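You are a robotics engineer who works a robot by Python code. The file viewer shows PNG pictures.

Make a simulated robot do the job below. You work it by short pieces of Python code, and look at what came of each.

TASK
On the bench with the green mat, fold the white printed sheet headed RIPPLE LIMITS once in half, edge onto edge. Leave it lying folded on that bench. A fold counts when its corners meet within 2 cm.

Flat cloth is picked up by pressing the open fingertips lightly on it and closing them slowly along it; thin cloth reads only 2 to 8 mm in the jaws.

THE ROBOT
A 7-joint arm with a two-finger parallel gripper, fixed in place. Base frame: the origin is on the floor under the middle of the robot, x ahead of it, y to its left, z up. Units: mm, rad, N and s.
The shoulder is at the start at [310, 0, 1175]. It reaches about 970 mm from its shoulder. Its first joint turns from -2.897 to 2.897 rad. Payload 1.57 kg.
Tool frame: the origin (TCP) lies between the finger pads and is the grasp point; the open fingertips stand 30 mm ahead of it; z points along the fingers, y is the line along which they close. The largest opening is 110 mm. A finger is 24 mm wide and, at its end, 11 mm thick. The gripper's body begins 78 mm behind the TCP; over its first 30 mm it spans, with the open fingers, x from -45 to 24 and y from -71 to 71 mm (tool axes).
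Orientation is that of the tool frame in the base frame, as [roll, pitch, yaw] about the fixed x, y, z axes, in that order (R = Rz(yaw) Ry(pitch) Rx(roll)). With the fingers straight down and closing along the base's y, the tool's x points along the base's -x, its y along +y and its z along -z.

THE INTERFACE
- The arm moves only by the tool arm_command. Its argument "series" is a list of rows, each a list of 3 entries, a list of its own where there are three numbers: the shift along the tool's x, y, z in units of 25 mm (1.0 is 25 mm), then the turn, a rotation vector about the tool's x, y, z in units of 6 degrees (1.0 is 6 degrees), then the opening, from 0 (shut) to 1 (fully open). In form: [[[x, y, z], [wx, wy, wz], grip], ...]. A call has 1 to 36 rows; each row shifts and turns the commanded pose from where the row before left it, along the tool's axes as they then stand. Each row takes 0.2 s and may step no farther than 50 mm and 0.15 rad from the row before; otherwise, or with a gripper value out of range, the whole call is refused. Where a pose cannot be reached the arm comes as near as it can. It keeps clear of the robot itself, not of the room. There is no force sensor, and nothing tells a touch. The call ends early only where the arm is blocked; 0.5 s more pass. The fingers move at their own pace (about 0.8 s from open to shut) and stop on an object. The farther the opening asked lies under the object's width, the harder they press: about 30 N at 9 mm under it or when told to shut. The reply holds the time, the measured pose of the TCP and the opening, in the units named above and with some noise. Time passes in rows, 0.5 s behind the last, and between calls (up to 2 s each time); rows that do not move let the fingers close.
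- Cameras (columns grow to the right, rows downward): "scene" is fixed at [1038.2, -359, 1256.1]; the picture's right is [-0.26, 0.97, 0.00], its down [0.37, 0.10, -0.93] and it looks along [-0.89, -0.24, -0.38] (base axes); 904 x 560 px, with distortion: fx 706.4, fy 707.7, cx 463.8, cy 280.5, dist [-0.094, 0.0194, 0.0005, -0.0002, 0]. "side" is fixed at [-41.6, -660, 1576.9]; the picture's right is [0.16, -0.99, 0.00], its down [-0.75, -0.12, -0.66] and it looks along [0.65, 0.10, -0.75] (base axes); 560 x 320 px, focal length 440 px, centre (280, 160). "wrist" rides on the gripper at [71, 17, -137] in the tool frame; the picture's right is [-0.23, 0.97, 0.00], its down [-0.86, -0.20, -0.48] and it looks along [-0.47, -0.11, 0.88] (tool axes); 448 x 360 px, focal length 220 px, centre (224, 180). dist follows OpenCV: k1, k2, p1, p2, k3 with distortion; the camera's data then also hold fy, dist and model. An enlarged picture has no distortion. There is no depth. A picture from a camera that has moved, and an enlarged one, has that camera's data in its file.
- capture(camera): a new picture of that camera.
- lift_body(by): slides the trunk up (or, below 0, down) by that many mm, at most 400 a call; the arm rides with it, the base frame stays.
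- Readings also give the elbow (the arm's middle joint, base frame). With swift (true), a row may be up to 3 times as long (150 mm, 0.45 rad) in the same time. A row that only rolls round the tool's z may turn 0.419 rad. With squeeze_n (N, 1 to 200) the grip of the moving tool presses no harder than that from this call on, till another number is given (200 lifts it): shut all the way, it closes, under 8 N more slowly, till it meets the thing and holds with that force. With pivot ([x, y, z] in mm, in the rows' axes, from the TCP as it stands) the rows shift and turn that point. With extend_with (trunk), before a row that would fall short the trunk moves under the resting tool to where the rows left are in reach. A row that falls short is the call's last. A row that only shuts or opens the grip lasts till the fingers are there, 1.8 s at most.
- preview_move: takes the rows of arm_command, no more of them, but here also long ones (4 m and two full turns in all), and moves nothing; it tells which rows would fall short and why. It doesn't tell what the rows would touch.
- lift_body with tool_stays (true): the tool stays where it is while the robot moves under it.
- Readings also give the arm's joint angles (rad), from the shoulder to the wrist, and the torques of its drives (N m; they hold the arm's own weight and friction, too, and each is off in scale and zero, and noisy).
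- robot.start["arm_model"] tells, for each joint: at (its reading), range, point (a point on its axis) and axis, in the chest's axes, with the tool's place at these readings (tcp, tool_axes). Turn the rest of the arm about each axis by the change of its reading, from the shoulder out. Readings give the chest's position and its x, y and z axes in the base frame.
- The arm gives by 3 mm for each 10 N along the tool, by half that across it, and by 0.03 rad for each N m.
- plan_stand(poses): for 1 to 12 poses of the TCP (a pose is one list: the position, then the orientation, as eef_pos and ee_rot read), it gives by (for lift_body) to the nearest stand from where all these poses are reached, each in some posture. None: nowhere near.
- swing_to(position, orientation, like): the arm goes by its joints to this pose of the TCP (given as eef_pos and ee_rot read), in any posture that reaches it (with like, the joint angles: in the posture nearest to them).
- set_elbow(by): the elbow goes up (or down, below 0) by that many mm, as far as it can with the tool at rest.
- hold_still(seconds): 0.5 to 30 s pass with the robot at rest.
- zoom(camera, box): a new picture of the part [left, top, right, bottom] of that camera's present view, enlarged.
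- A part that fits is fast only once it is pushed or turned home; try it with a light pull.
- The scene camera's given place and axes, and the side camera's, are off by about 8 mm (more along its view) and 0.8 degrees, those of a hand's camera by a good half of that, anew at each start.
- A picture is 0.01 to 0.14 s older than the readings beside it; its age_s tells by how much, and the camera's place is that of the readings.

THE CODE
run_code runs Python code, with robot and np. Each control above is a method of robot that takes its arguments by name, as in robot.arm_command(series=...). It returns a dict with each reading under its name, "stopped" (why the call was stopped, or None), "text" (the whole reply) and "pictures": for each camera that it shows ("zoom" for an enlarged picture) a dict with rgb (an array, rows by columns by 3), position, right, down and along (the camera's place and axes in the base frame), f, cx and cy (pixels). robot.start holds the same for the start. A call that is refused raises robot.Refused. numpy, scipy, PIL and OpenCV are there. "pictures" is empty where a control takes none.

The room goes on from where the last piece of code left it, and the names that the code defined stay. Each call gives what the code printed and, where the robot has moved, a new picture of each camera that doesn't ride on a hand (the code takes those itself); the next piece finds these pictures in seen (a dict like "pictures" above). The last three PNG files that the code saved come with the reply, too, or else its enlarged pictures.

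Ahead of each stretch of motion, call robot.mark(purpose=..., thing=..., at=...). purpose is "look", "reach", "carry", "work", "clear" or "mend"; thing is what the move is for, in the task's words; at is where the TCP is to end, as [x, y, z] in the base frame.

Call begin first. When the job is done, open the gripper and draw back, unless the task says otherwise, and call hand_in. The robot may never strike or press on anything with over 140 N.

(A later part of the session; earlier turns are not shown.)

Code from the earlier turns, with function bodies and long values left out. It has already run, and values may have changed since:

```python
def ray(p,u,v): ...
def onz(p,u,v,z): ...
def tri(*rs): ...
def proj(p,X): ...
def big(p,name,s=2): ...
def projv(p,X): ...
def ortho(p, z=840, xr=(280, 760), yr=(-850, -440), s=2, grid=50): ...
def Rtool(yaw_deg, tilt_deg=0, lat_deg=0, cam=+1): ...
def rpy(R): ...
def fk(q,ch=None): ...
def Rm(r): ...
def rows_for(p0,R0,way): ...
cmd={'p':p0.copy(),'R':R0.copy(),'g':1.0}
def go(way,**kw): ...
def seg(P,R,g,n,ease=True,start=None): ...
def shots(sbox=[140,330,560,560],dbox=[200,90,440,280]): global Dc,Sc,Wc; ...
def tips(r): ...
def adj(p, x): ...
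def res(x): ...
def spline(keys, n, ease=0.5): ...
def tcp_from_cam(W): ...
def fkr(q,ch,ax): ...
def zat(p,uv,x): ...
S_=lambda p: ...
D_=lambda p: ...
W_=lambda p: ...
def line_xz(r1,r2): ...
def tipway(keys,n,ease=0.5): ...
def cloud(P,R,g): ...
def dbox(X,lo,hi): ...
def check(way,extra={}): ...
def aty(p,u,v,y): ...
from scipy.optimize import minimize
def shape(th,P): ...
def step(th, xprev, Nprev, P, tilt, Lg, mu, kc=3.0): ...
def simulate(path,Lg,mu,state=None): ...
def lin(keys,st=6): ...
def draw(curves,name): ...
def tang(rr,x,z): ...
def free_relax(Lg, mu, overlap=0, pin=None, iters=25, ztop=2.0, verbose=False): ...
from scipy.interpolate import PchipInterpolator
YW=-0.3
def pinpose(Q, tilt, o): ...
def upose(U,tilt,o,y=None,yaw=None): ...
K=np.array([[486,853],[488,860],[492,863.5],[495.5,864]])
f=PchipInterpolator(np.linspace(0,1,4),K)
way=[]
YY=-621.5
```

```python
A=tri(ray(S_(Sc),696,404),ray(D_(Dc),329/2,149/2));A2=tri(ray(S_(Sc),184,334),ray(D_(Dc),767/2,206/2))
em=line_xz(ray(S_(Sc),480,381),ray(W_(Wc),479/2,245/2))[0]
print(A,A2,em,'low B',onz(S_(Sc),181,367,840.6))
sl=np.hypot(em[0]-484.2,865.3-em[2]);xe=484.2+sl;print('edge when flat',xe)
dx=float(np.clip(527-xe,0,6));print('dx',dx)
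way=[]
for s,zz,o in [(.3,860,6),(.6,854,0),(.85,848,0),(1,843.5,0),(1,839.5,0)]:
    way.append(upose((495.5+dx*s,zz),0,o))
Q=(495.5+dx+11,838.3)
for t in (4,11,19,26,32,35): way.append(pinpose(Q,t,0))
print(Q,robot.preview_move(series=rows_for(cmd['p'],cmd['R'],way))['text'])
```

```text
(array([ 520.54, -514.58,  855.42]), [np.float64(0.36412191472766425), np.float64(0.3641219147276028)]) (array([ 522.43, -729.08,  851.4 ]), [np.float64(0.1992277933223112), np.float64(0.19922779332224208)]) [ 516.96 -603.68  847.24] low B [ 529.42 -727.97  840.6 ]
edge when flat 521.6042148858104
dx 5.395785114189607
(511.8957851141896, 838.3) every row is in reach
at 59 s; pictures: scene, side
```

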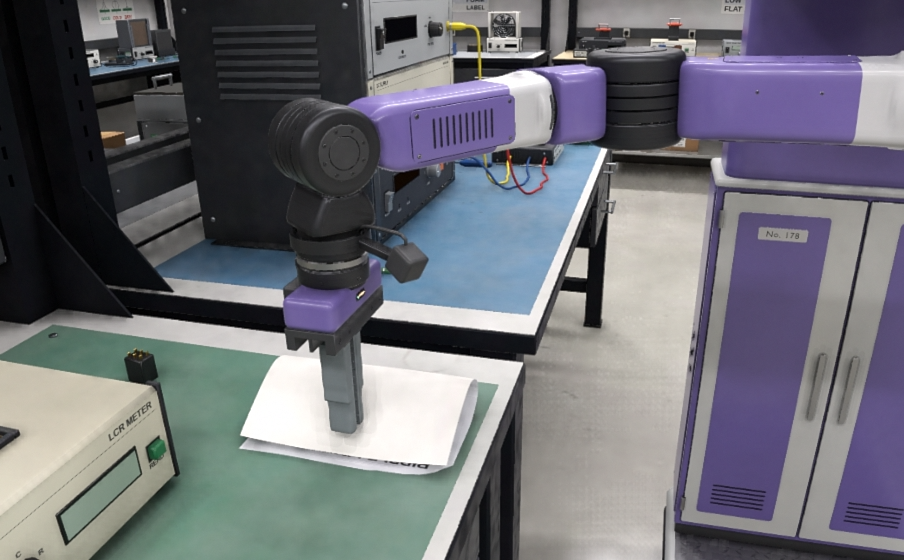

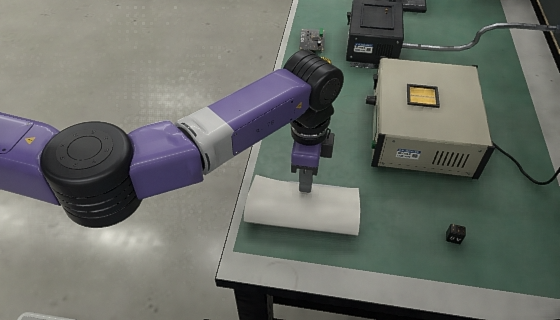

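```python
way=way[:5]
for t in (4,11,18,25,30): way.append(pinpose(Q,t,0))
robot.mark(purpose='work',thing='white printed sheet RIPPLE LIMITS',at=way[-1][0].tolist())
r=go(way);shots(sbox=[170,300,530,525],dbox=[200,140,420,290])
Rr=Rm(r['ee_rot']);Ptn=np.array(r['eef_pos'])+30*Rr[:,2];print('Q',Ptn+Rr[:,1]*(r['opening']/2+11))
```

```text
t 61.4 pos [515.5, -621.2, 874.1] err [-1.87  0.33  4.32] roterr(deg) [-0.06  0.17  0.08] open 0.1 stopped None tq [-0.99, 30.62, 5.48, -1.16, -0.25, -0.56, -0.21]
Q [ 509.98 -621.21  842.61]
at 62 s; pictures: scene, side, a.png, b.png, c.png
```

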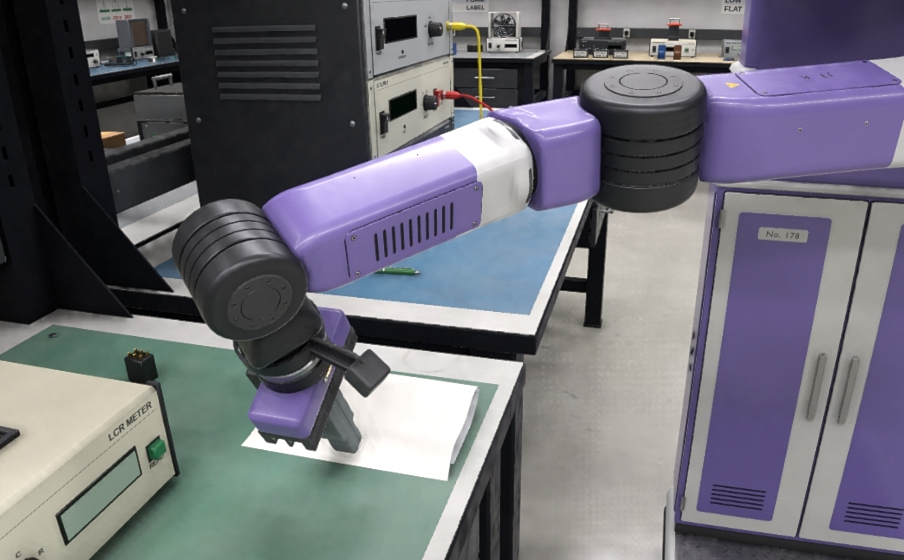

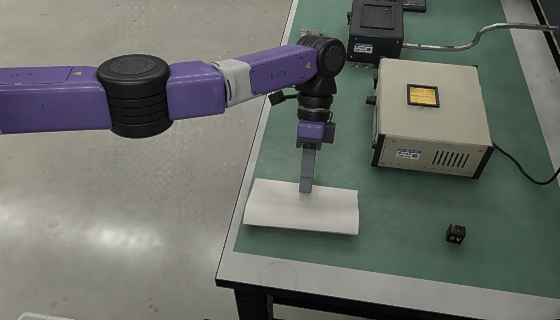

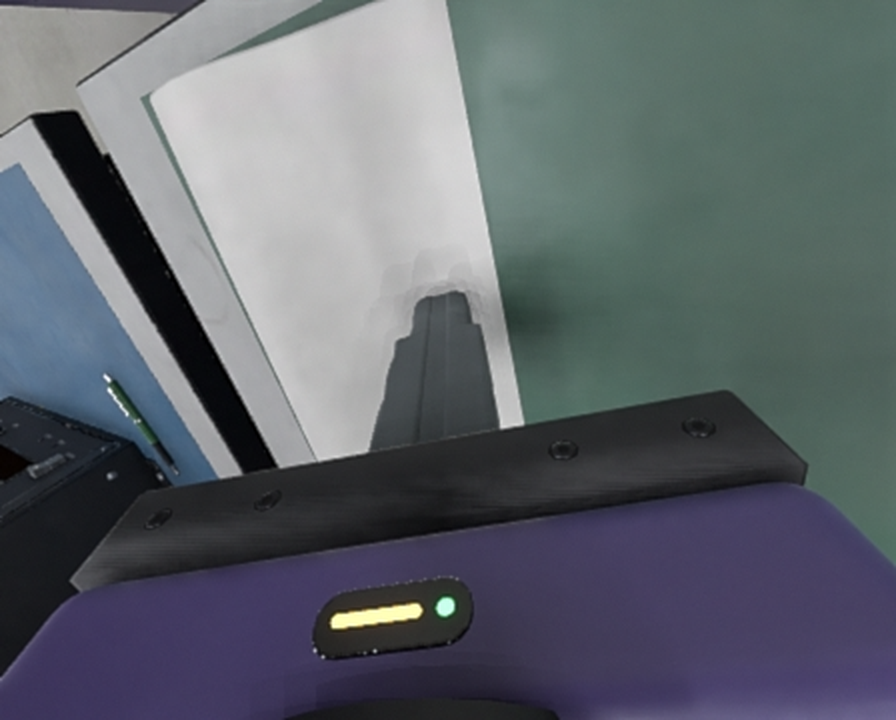

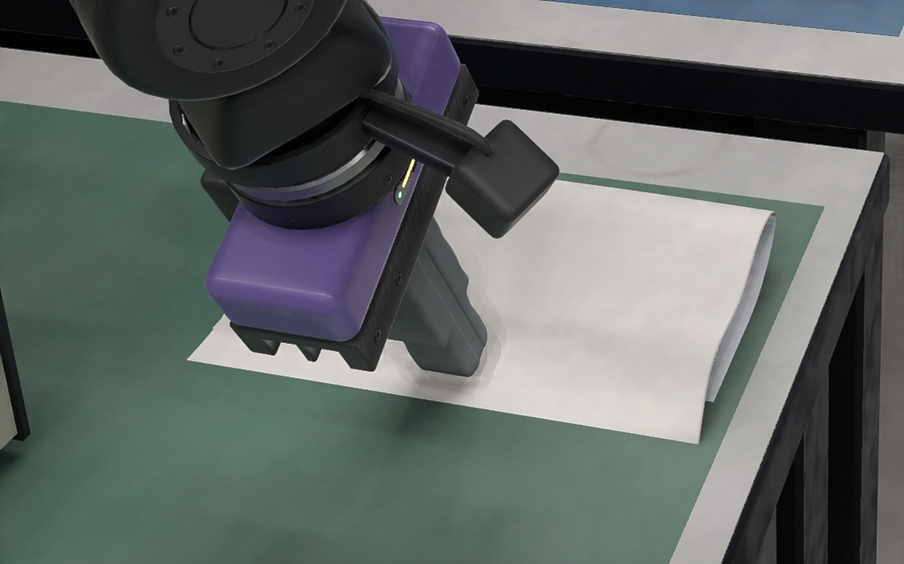

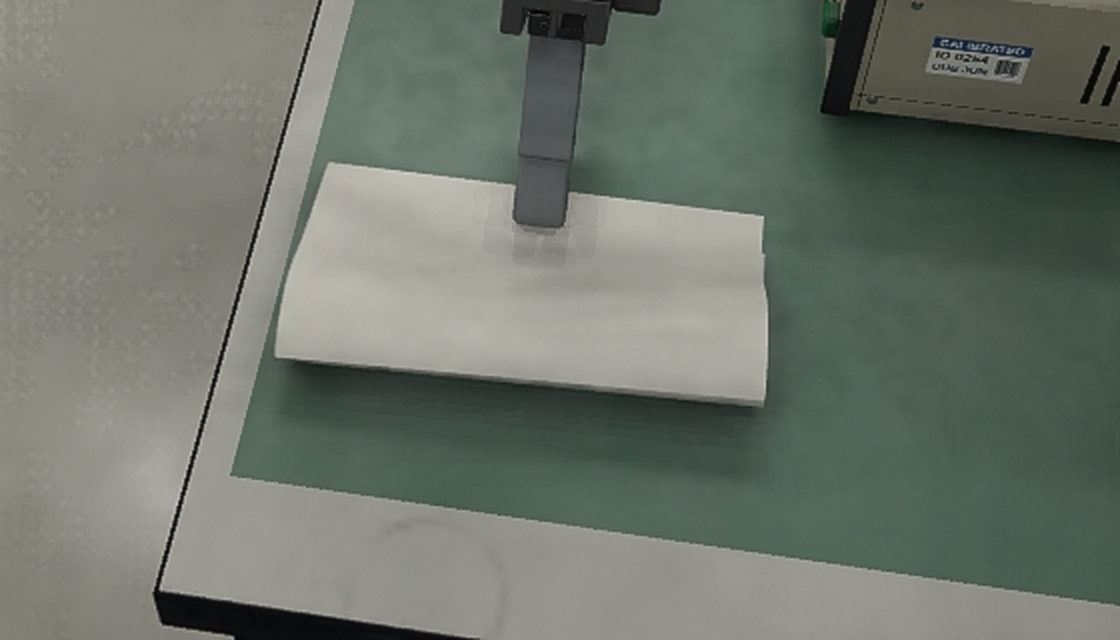

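```python
Q=(512.3,835.8)
way=[pinpose((512.1,837),30,0),pinpose(Q,30.3,0)]
for t,o in [(31,4),(31.5,9),(32,14),(32.5,19),(33,24),(33,29),(33,34)]: way.append(pinpose(Q,t,o))
print(robot.preview_move(series=rows_for(cmd['p'],cmd['R'],way))['text'])
robot.mark(purpose='work',thing='white printed sheet RIPPLE LIMITS',at=way[-1][0].tolist())
r=go(way);shots(sbox=[170,300,530,525],dbox=[200,140,420,290])
Rr=Rm(r['ee_rot']);Ptn=np.array(r['eef_pos'])+30*Rr[:,2];print('Q',Ptn+Rr[:,1]*(r['opening']/2+11))
```

```text
every row is in reach
t 63.6 pos [506.3, -623.1, 881.4] err [ 1.14 -1.64  5.19] roterr(deg) [-0.17 -0.31  0.08] open 34.2 stopped None tq [0.41, 24.38, 4.7, -1.19, 0.25, -0.06, -0.24]
Q [ 513.74 -623.25  840.98]
at 64 s; pictures: scene, side, a.png, b.png, c.png
```

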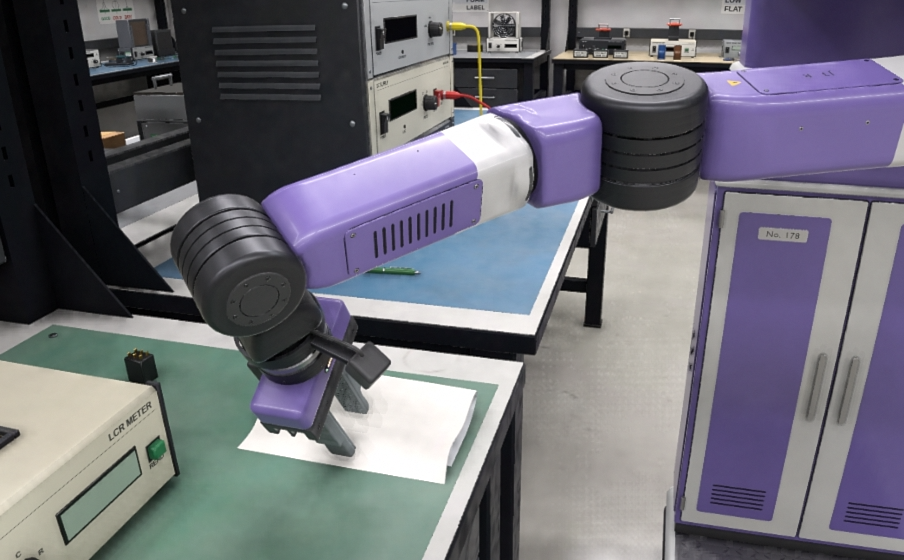

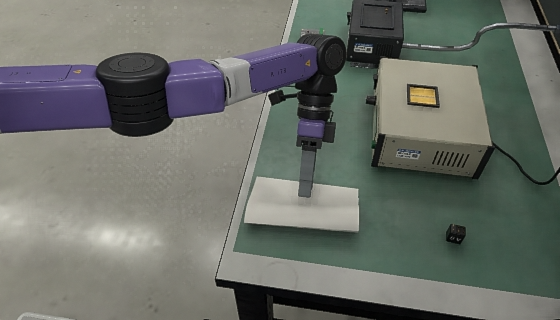

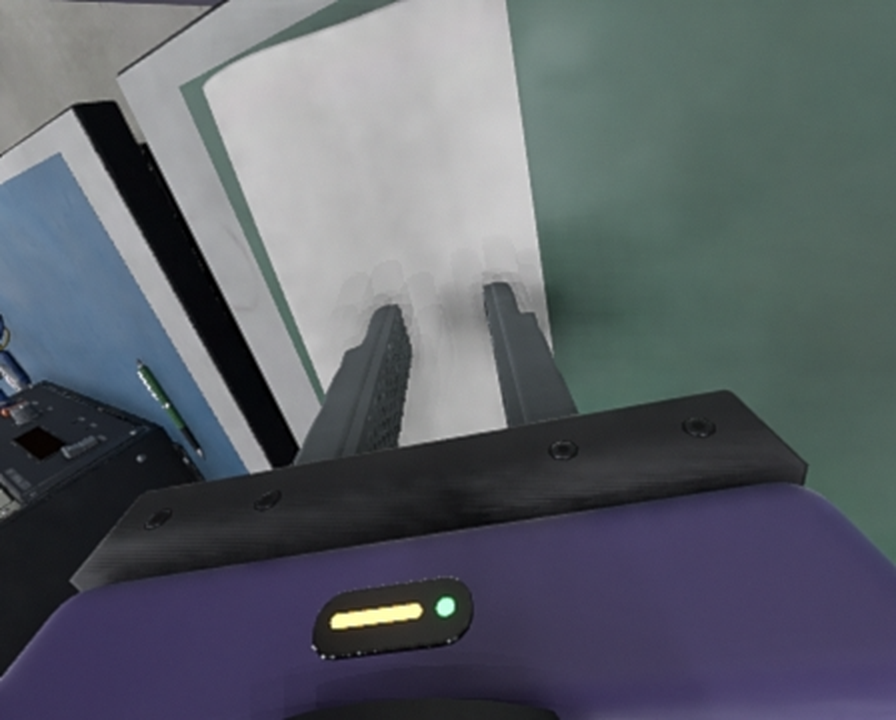

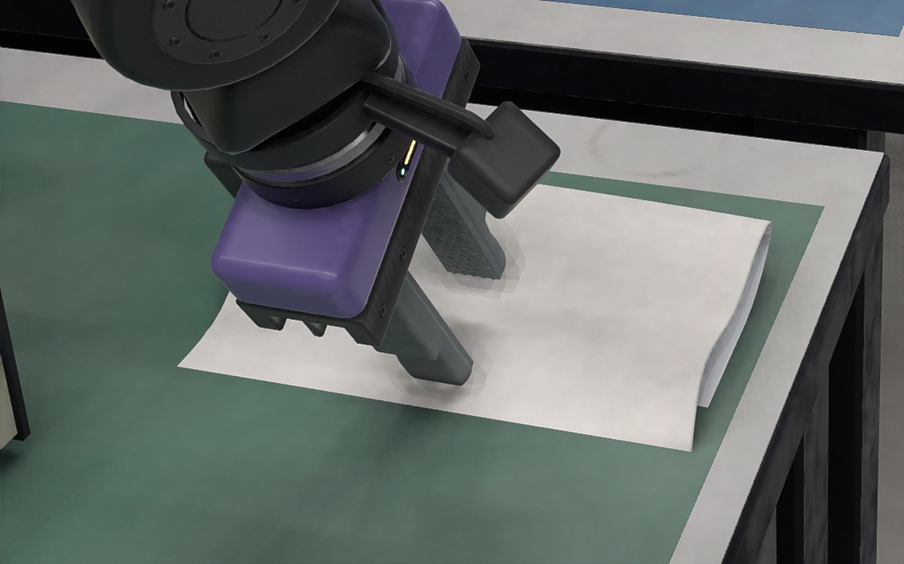

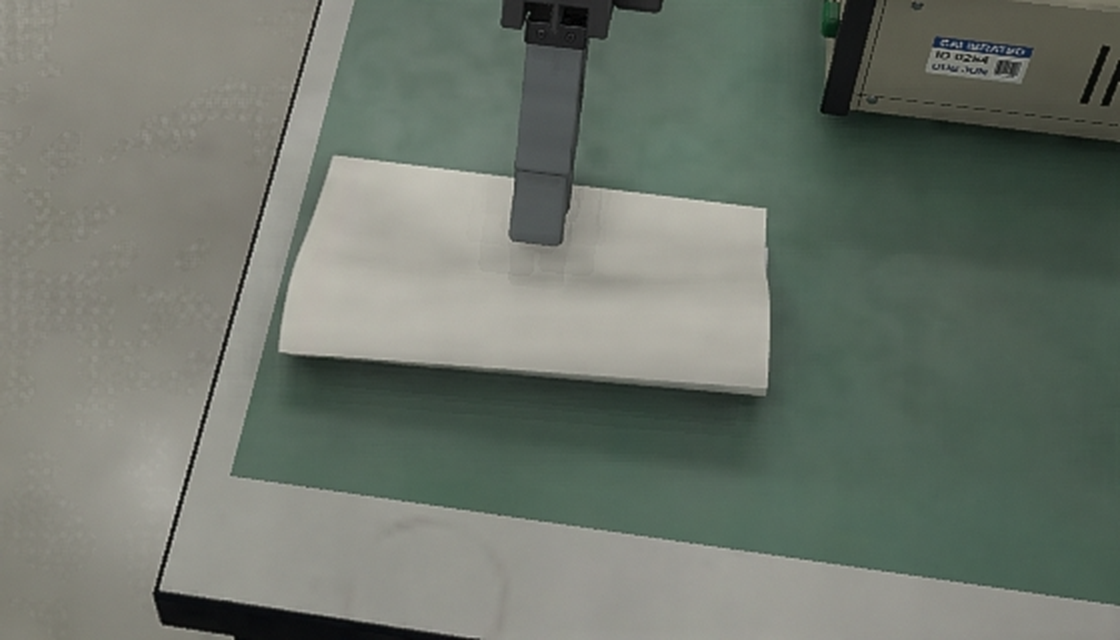

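```python
print('top',tri(ray(S_(Sc),691,451),ray(D_(Dc),332/2,156/2)),tri(ray(S_(Sc),177,366),ray(D_(Dc),767/2,209/2)))
print('loop',tri(ray(S_(Sc),770,223),ray(D_(Dc),279/2,351/2)),onz(D_(Dc),767/2,390/2,865))
way=[]
for t,o in [(33,40),(33,47),(33,54),(32.5,61),(32,68),(31,75),(29.5,82),(28,88),(26,92),(23.5,95.5)]: way.append(pinpose((512,836),t,o))
for t in (20,16.5,13,10,7,4.5,2.3,0.5,-1): way.append(pinpose((512,836+1.5*(1-max(t,0)/23.5)),t,95.5))
way+=[way[-1]]*2
print(robot.preview_move(series=rows_for(cmd['p'],cmd['R'],way))['text'])
robot.mark(purpose='work',thing='white printed sheet RIPPLE LIMITS',at=way[-1][0].tolist())
r=go(way);shots(sbox=[170,300,530,525],dbox=[200,140,420,290])
Rr=Rm(r['ee_rot']);Ptn=np.array(r['eef_pos'])+30*Rr[:,2];print('Q',Ptn+Rr[:,1]*(r['opening']/2+11),'U',Ptn-Rr[:,1]*(r['opening']/2))
```

```text
top (array([ 528.46, -514.18,  840.09]), [np.float64(0.6855018800114177), np.float64(0.6855018800116153)]) (array([ 529.03, -730.05,  840.44]), [np.float64(0.00120641882637146), np.float64(0.0012064188262890885)])
loop (array([ 398.42, -516.34,  861.44]), [np.float64(0.40246336904570157), np.float64(0.40246336904585184)]) [ 410.26 -732.04  865.  ]
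every row is in reach
t 68.0 pos [453.0, -622.7, 872.3] err [ 0.26 -1.51  5.83] roterr(deg) [-0.11  0.51  0.43] open 95.6 stopped None tq [-0.7, 23.75, 7.27, -0.08, 0.26, 0.27, -0.38]
Q [ 512.06 -622.63  842.81] U [ 405.46 -622.87  841.89]
at 68 s; pictures: scene, side, a.png, b.png, c.png
```

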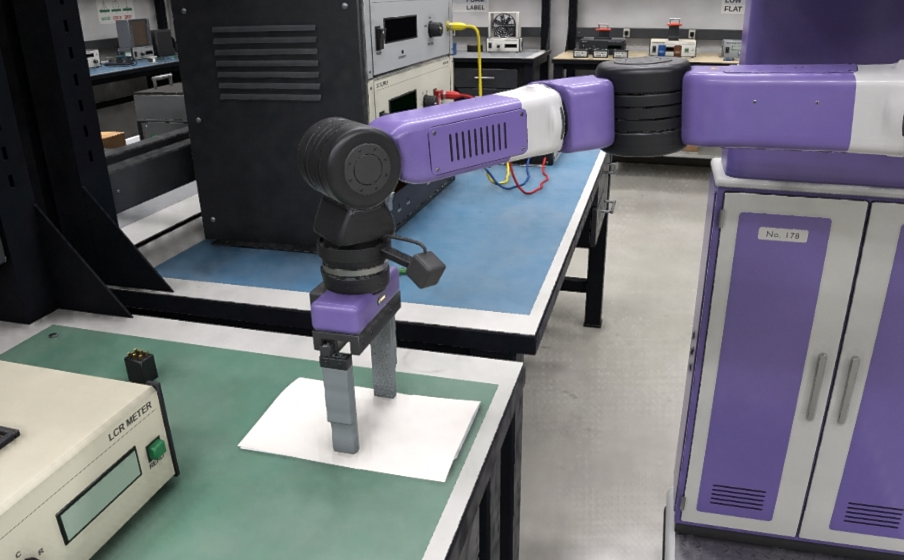

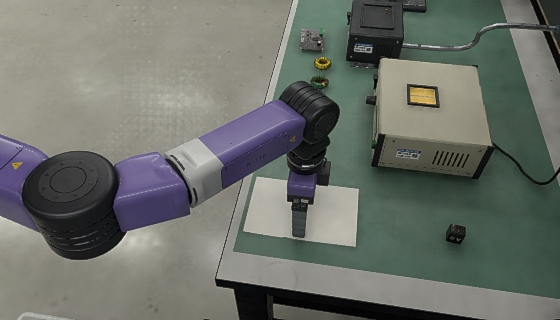

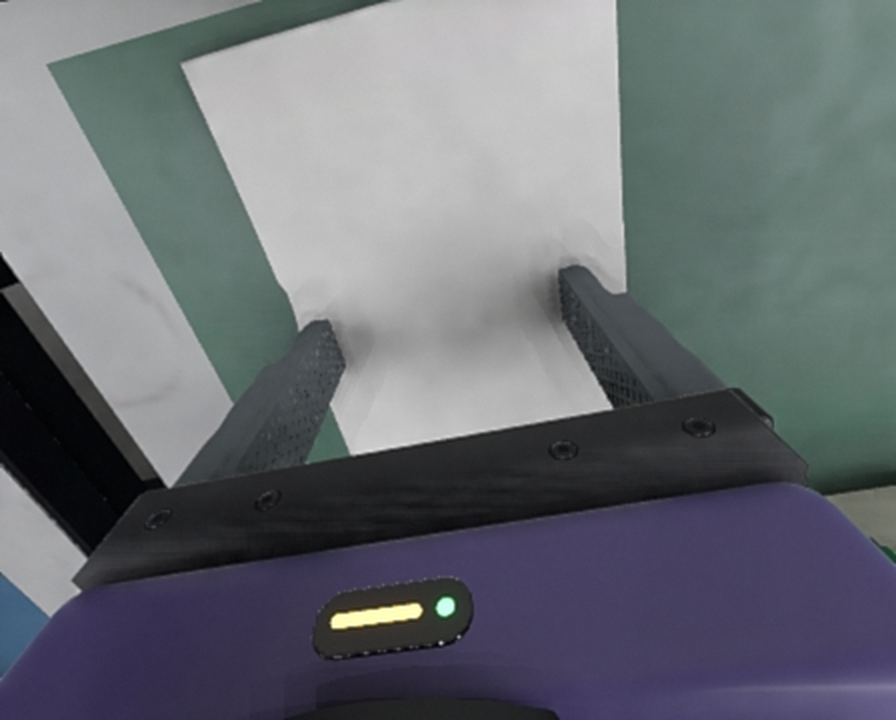

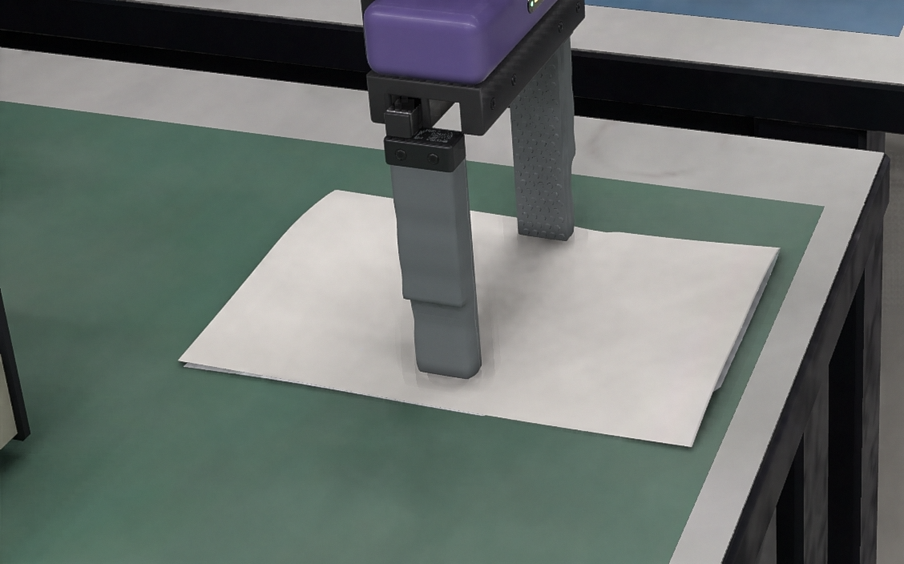

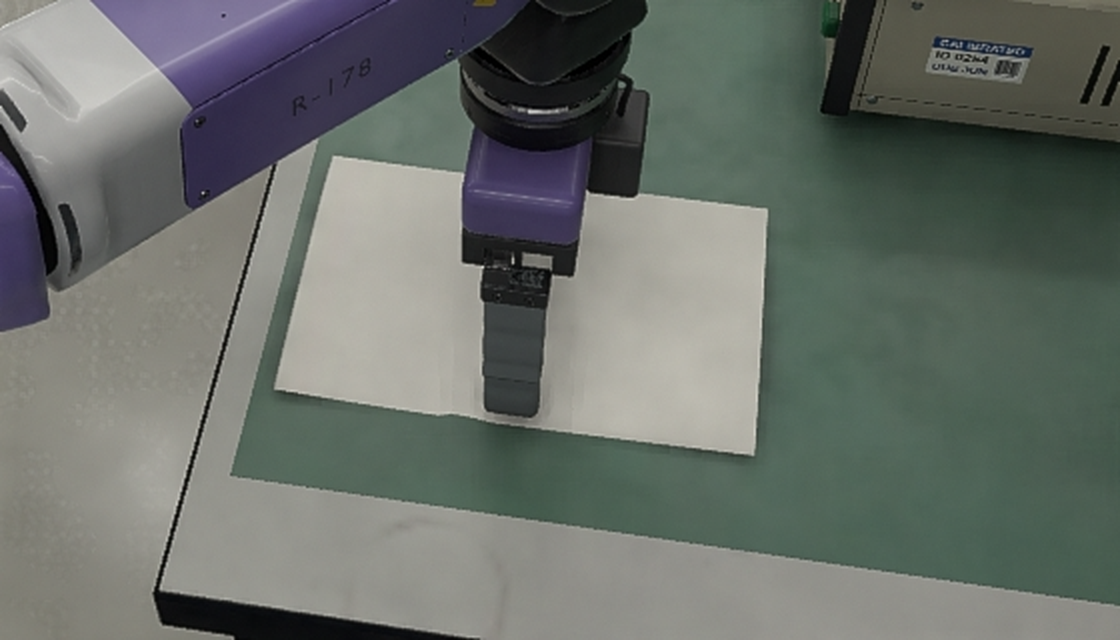

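```python
robot.mark(purpose='clear',thing='white printed sheet RIPPLE LIMITS',at=[453,-622,893])
r=go(seg(cmd['p']+[0,0,25],Rtool(YW),cmd['g'],5));shots(sbox=[170,300,530,525],dbox=[200,140,420,290])
```

```text
t 69.4 pos [451.0, -622.1, 893.0] err [-1.74 -0.91  1.53] roterr(deg) [0.06 0.03 0.37] open 95.7 stopped None tq [-0.54, 27.9, 9.45, 0.26, 0.37, -0.08, -0.18]
at 71 s; pictures: scene, side, a.png, b.png, c.png
```

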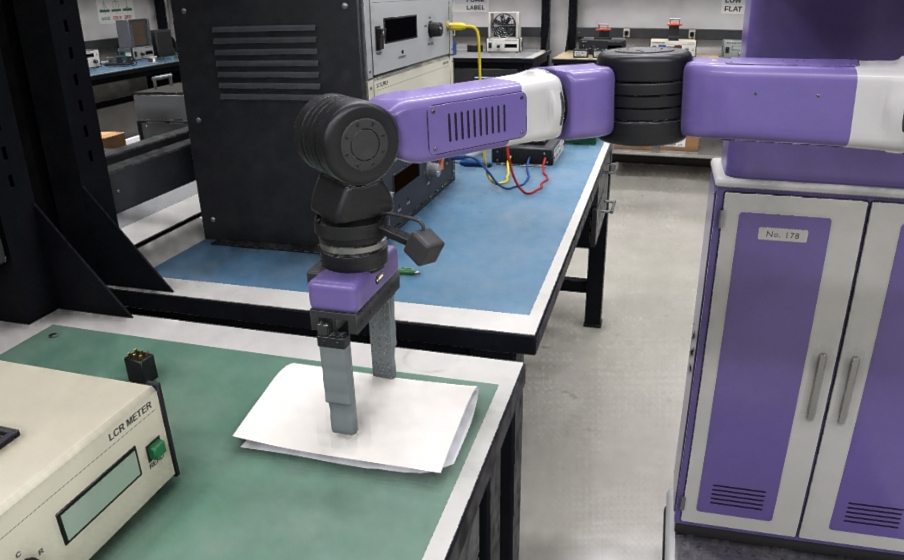

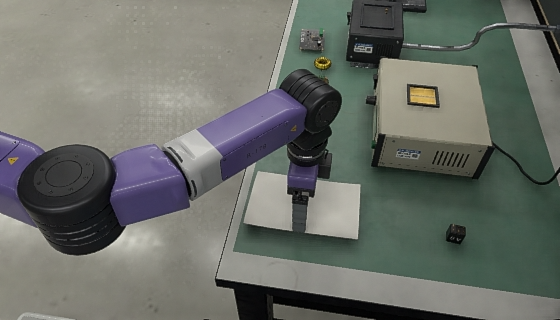

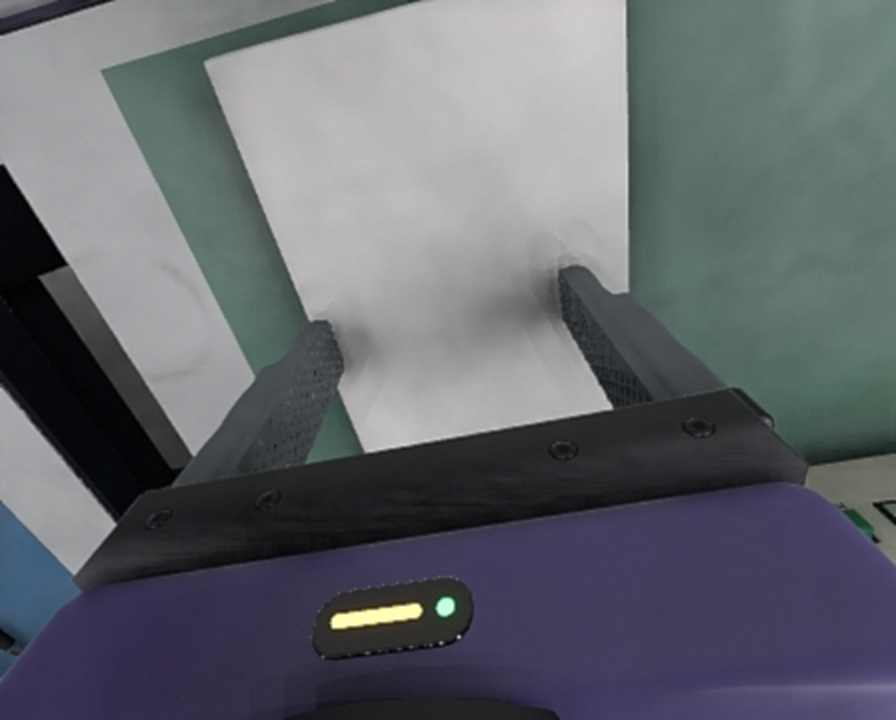

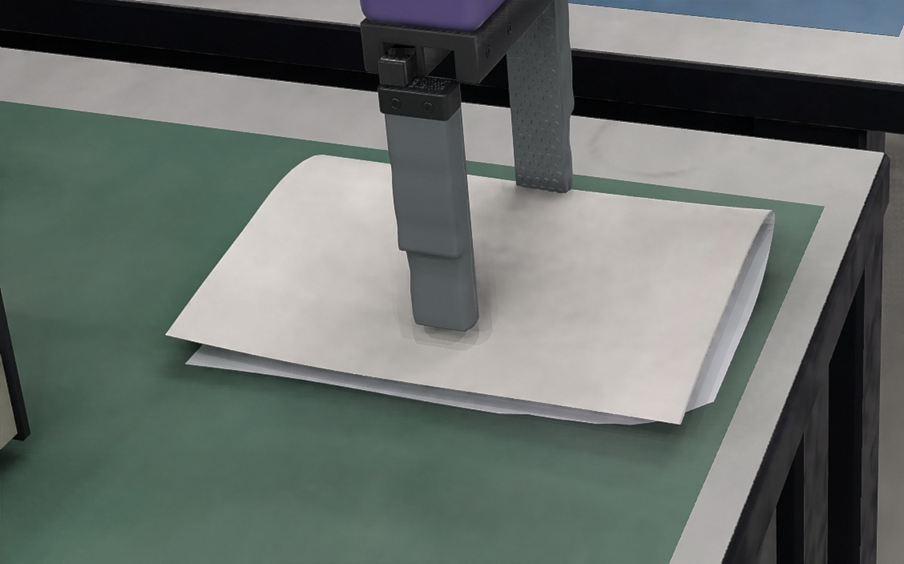

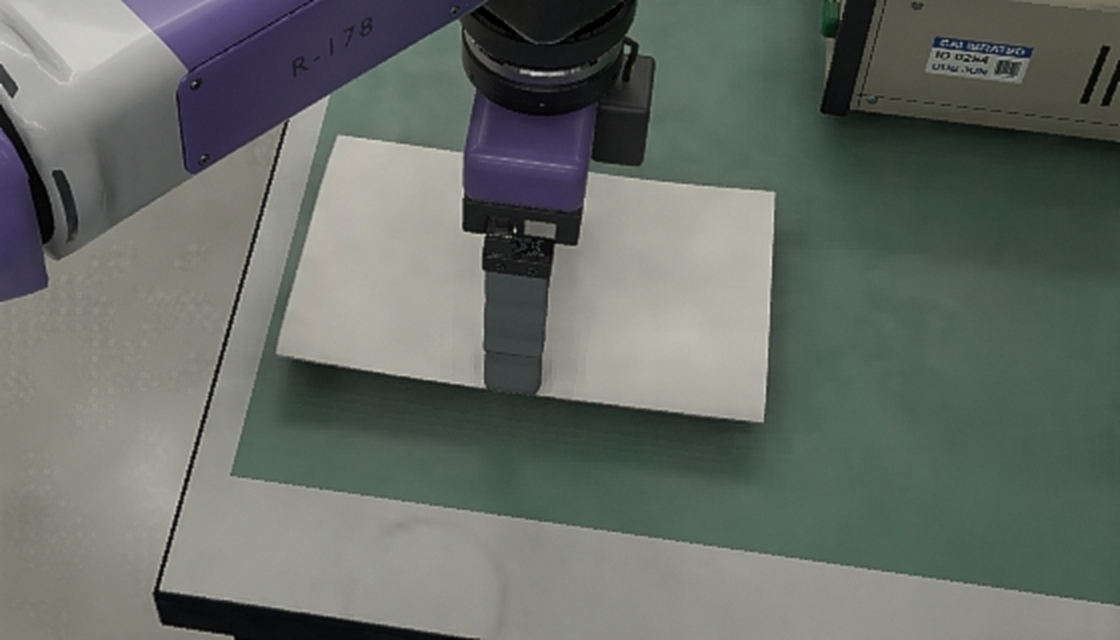

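```python
print('A',tri(ray(S_(Sc),681,424),ray(D_(Dc),337/2,136/2)))
print('A2',tri(ray(S_(Sc),165,334),ray(D_(Dc),775/2,192/2)))
print('edge mid',line_xz(ray(S_(Sc),480,392),ray(W_(Wc),629/2,230/2)))
print('low B',onz(S_(Sc),185,364,840.6))
print('loop',tri(ray(S_(Sc),773,211),ray(D_(Dc),277/2,353/2),ray(W_(Wc),205/2,64/2)))
print('loop mid',line_xz(ray(S_(Sc),600,195),ray(W_(Wc),295/2,280/2)),line_xz(ray(S_(Sc),600,195),ray(D_(Dc),460/2,382/2)))
print('loop -y',tri(ray(S_(Sc),320,155),ray(D_(Dc),764/2,421/2)))
za=robot.zoom(camera='scene',box=[420,370,510,480])['pictures']['zoom']
zb=robot.zoom(camera='scene',box=[225,350,425,480])['pictures']['zoom']
zc=robot.zoom(camera='wrist',box=[80,0,260,200])['pictures']['zoom']
big(za,'a.png',1);big(zb,'b.png',1);big(zc,'c.png',2)
```

```text
A (array([ 530.86, -516.93,  853.59]), [np.float64(0.7924001064444837), np.float64(0.7924001064444288)])
A2 (array([ 528.96, -732.56,  855.08]), [np.float64(0.650416711912542), np.float64(0.6504167119123104)])
edge mid (array([ 530.79, -597.44,  853.16]), array([ 530.79, -604.07,  853.16]))
low B [ 527.24 -727.5   840.6 ]
loop (array([ 395.42, -516.55,  864.87]), [np.float64(0.7889490202327029), np.float64(0.6793501052867381), np.float64(1.2717182150948785)])
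loop mid (array([ 396.15, -595.62,  862.94]), array([ 396.15, -591.42,  862.94])) (array([ 394.79, -596.13,  862.1 ]), array([ 394.79, -598.41,  862.1 ]))
loop -y (array([ 395.41, -732.54,  864.35]), [np.float64(1.1084061424259724), np.float64(1.1084061424260272)])
at 71 s; pictures: a.png, b.png, c.png
```

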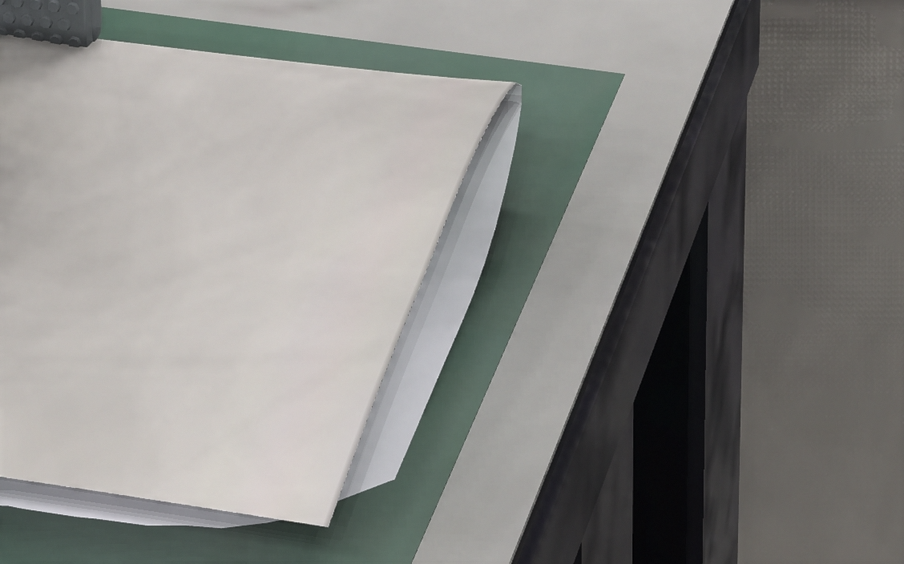

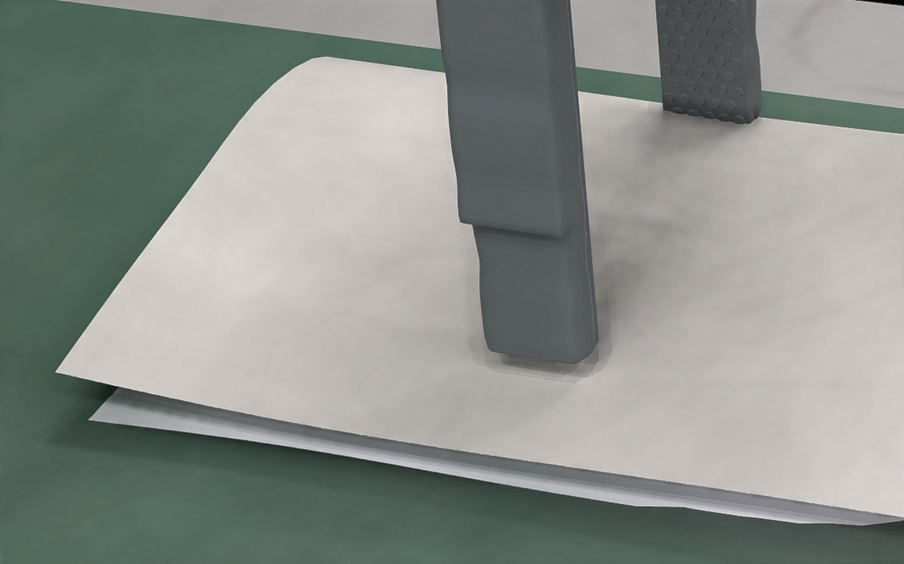

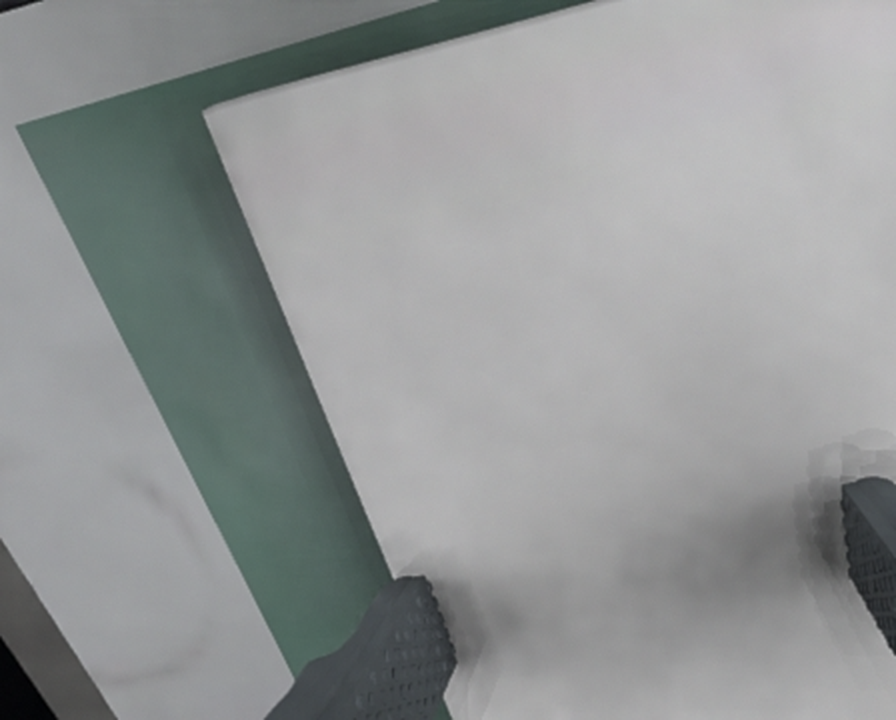

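```python
def chain(Lg,M,phi,fingers,x0=527.3,stick=None):
    dl=279.4/M;s=(np.arange(M)+.5)*dl
    th=np.pi-np.pi*1.08*np.clip((s-110)/60,0,1)
    Bk=Lg**3/dl;w=np.full(M+1,dl);w[[0,-1]]/=2;kc=60*dl;rest=np.zeros(M-1);rest[M//2-1]=-np.radians(phi)
    def sh(t): return x0+np.concatenate([[0],np.cumsum(dl*np.cos(t))]),840.6+np.concatenate([[0],np.cumsum(dl*np.sin(t))])
    def at(v,sf):
        return np.interp(279.4-sf,np.arange(M+1)*dl,v)
    def E(t):
        x,z=sh(t);d=np.diff(t)-rest;pen=np.minimum(z-840.6,0)
        e=.5*Bk*(d*d).sum()+(w*z).sum()+.5*kc*(pen**2).sum()
        for sf,fz in fingers: e+=200*max(at(z,sf)-fz,0)**2
        if stick: e+=20*(at(x,stick[0])-stick[1])**2
        return e/1e3
    t=minimize(E,th,method='BFGS').x;x,z=sh(t)
    F=[400*max(at(z,sf)-fz,0) for sf,fz in fingers];H=-40*(at(x,stick[0])-stick[1]) if stick else 0
    return x,z,F,H
for Lg in (52,58,64,70):
    x,z,F,H=chain(Lg,14,0,[(39,890.5)],stick=(39,431.5));print('caught',Lg,x[-1].round(),z[-1].round(),x.min().round(),np.round(F),round(H),end=' | ')
    x,z,F,H=chain(Lg,14,0,[(37.5,864)],stick=(37.5,484.2));print('held',x[-1].round(),z[-1].round(),x.min().round(),z.max().round(),np.round(F),round(H))
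ys=-516
prof=np.array([aty(S_(za),*uv,y) for uv,y in [((328,527),-517),((370,400),-517),((410,287),-516.9),((450,190),-516.8),((490,110),-516.6),((515,83),-516.5),((521,86),-516.5),((521,105),-516.3),((514,170),-516),((498,230),-515.6),((470,305),-515.2),((430,393),-514.8)]]);print(prof[:,[0,2]].T)
cur=[(prof[:,0],prof[:,2],(255,0,255))]
for phi,col in((0,(255,0,0)),(30,(0,160,0)),(60,(0,0,255)),(90,(0,0,0))):
    x,z,F,H=chain(62,14,phi,[(30,862),(131,862)],stick=(131,403.5));cur.append((x,z,col));print(phi,x[-1].round(),z[-1].round(),x[7].round(),z[7].round(),np.round(F),round(H))
    x,z,F,H=chain(62,14,phi,[],stick=(0,528));print('  free',x[-1].round(),z[-1].round(),z.max().round(),round(H))
draw(cur,'a.png')
```

```text
caught 52 469.0 881.0 374.0 [16.] 17 | held 514.0 841.0 400.0 889.0 [0] 2
caught 58 469.0 881.0 374.0 [57.] 12 | held 514.0 841.0 401.0 891.0 [28.] -3
caught 64 469.0 881.0 374.0 [107.] 6 | held 514.0 841.0 402.0 893.0 [73.] -17
caught 70 469.0 882.0 374.0 [167.] -1 | held 514.0 841.0 403.0 894.0 [130.] -36
[[532.18 504.76 477.28 447.99 416.9  396.1  390.84 391.68 399.16 414.66
  439.41 471.72]
 [854.45 862.25 868.71 872.04 871.9  866.22 862.45 858.34 846.97 842.
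  839.99 841.27]]
0 506.0 845.0 394.0 855.0 [ 26. 387.] 291
  free 527.0 897.0 908.0 27
30 517.0 846.0 393.0 856.0 [  0. 219.] 202
  free 527.0 861.0 889.0 22
60 523.0 841.0 393.0 857.0 [  0. 112.] 131
  free 527.0 841.0 874.0 38
90 528.0 841.0 393.0 859.0 [0 0] 84
  free 527.0 841.0 864.0 45
at 71 s; pictures: a.png
```

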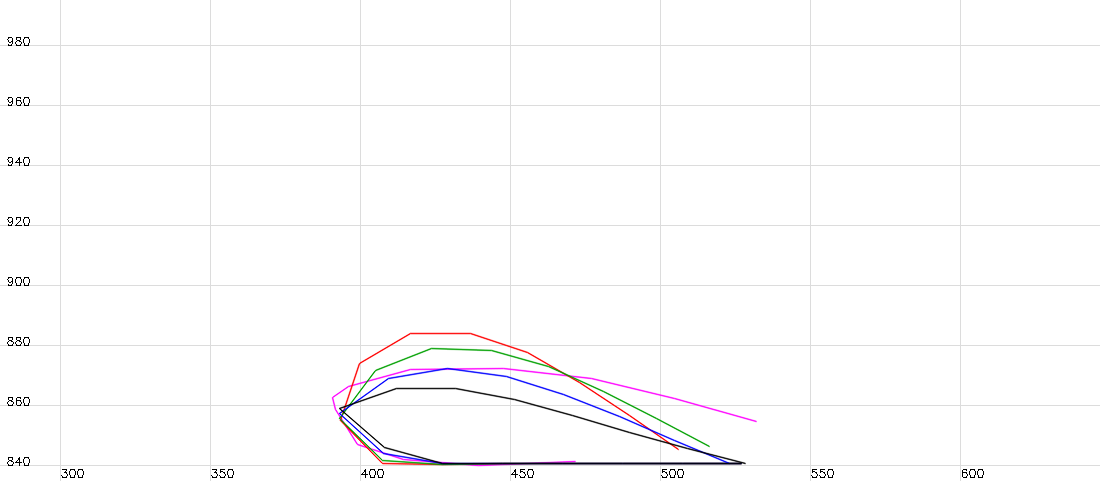

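```python
robot.mark(purpose='clear',thing='white printed sheet RIPPLE LIMITS',at=[453,-622,908])
r=go(seg(cmd['p']+[0,0,15],Rtool(YW),cmd['g'],4));shots(sbox=[170,300,530,525],dbox=[200,140,420,290])
```

```text
t 71.8 pos [450.5, -623.1, 908.2] err [-2.24 -1.91  1.73] roterr(deg) [-0.06  0.03  0.37] open 95.7 stopped None tq [-1.28, 27.13, 9.4, -0.09, 0.37, -0.11, -0.28]
at 72 s; pictures: scene, side, a.png, b.png, c.png
```

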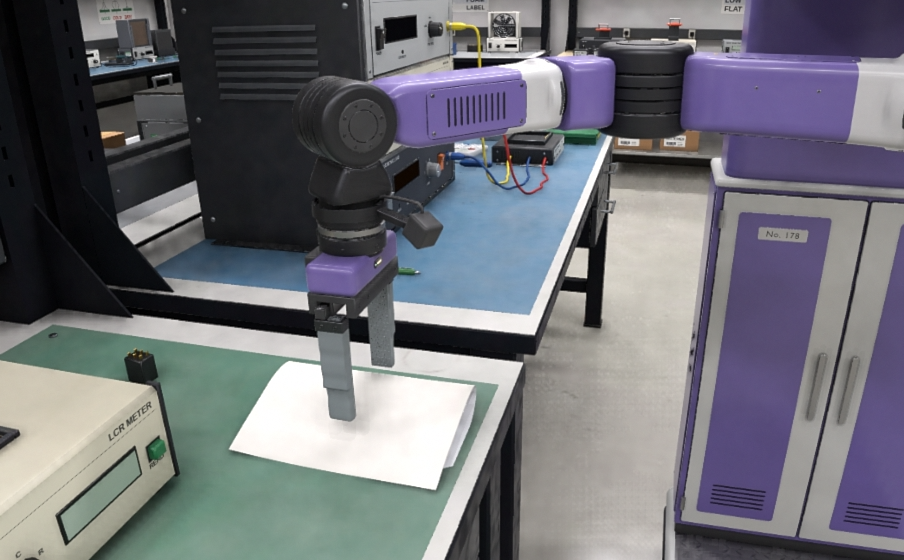

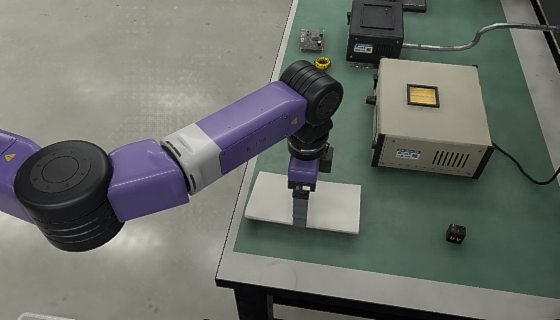

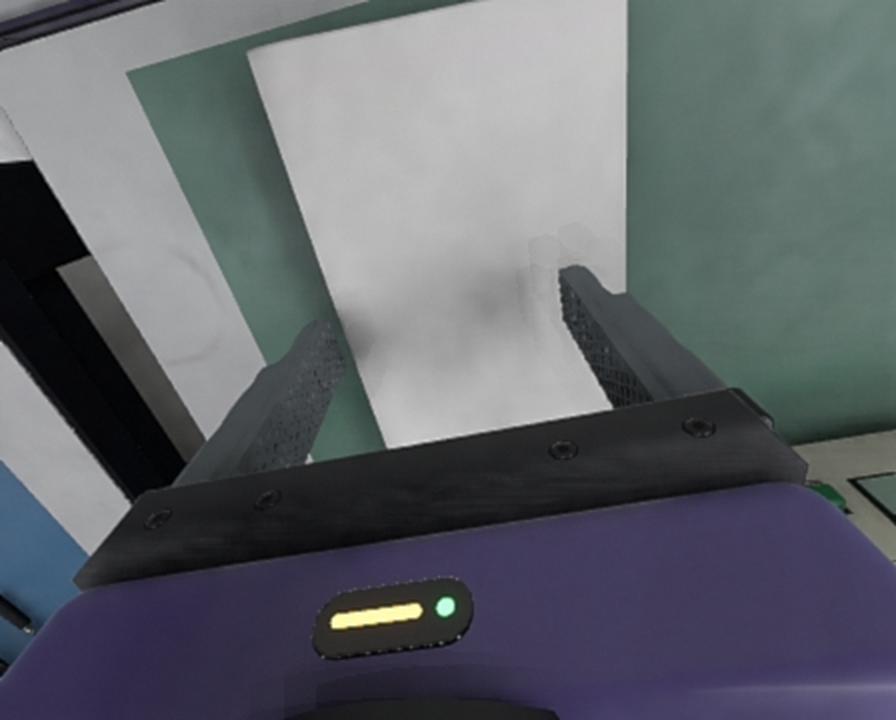

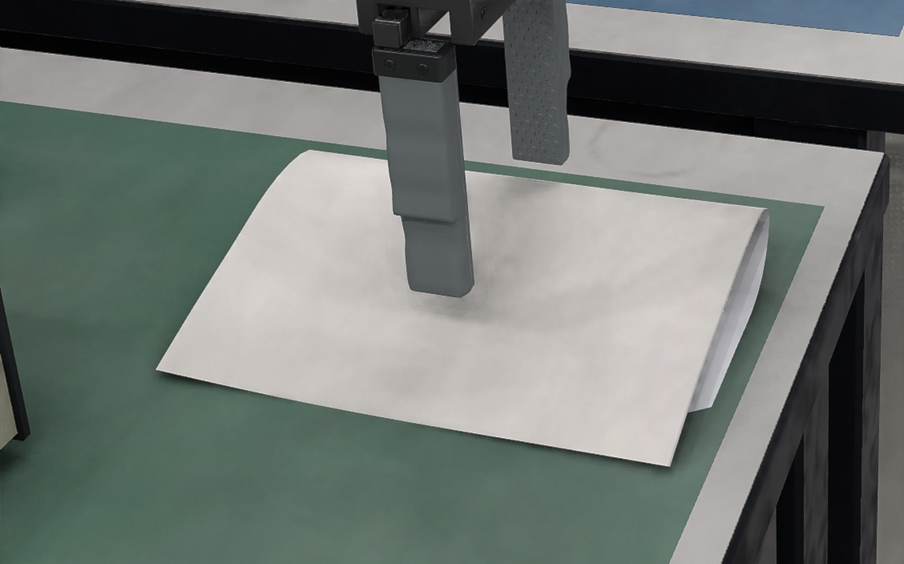

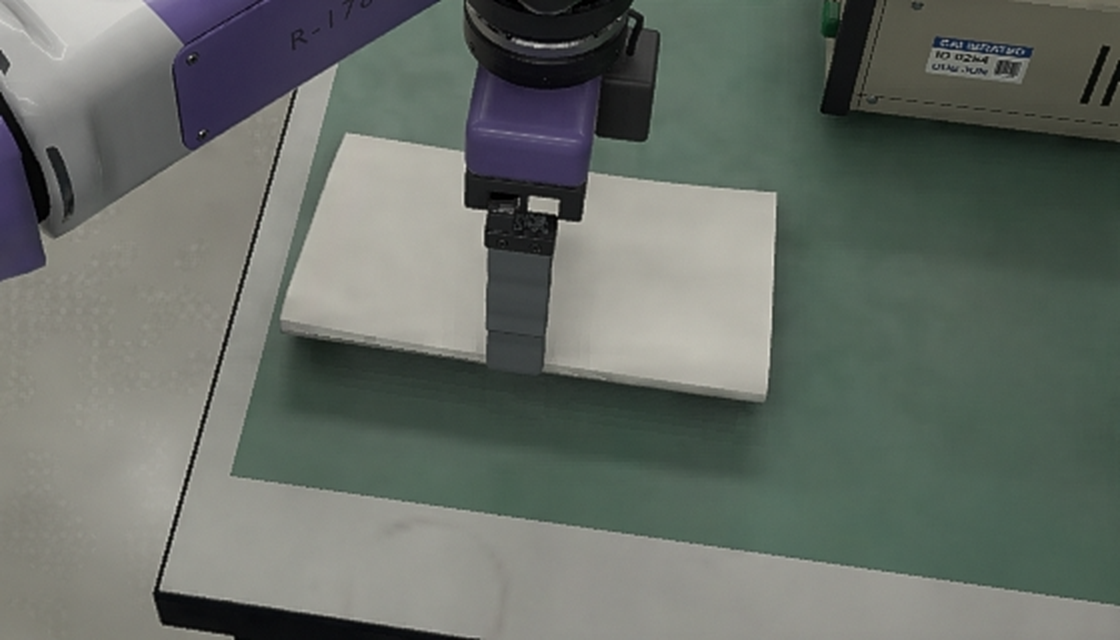

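```python
print('A',tri(ray(S_(Sc),670,466),ray(D_(Dc),345/2,134/2)))
print('A2',tri(ray(S_(Sc),156,370),ray(D_(Dc),777/2,192/2)))
print('low side',onz(S_(Sc),711,407,840.6))
print('loop',tri(ray(S_(Sc),767,209),ray(D_(Dc),281/2,321/2),ray(W_(Wc),247/2,54/2)))
print('loop mid',line_xz(ray(S_(Sc),600,188),ray(W_(Wc),320/2,270/2)))
za=robot.zoom(camera='scene',box=[420,370,510,495])['pictures']['zoom']
zd=robot.zoom(camera='side',box=[235,160,375,245])['pictures']['zoom']
zc=robot.zoom(camera='wrist',box=[100,0,280,200])['pictures']['zoom']
big(za,'a.png',1);big(zd,'b.png',2);big(zc,'c.png',2)
```

```text
A (array([ 541.49, -518.35,  842.57]), [np.float64(0.6441564984032923), np.float64(0.6441564984032289)])
A2 (array([ 537.51, -733.92,  843.83]), [np.float64(0.19031756258871746), np.float64(0.19031756258867408)])
low side [ 502.12 -514.57  840.6 ]
loop (array([ 406.79, -516.07,  873.08]), [np.float64(0.20952701641995755), np.float64(0.2858300735168901), np.float64(0.42386277612013906)])
loop mid (array([ 403.45, -592.75,  871.02]), array([ 403.45, -590.85,  871.02]))
at 72 s; pictures: a.png, b.png, c.png
```

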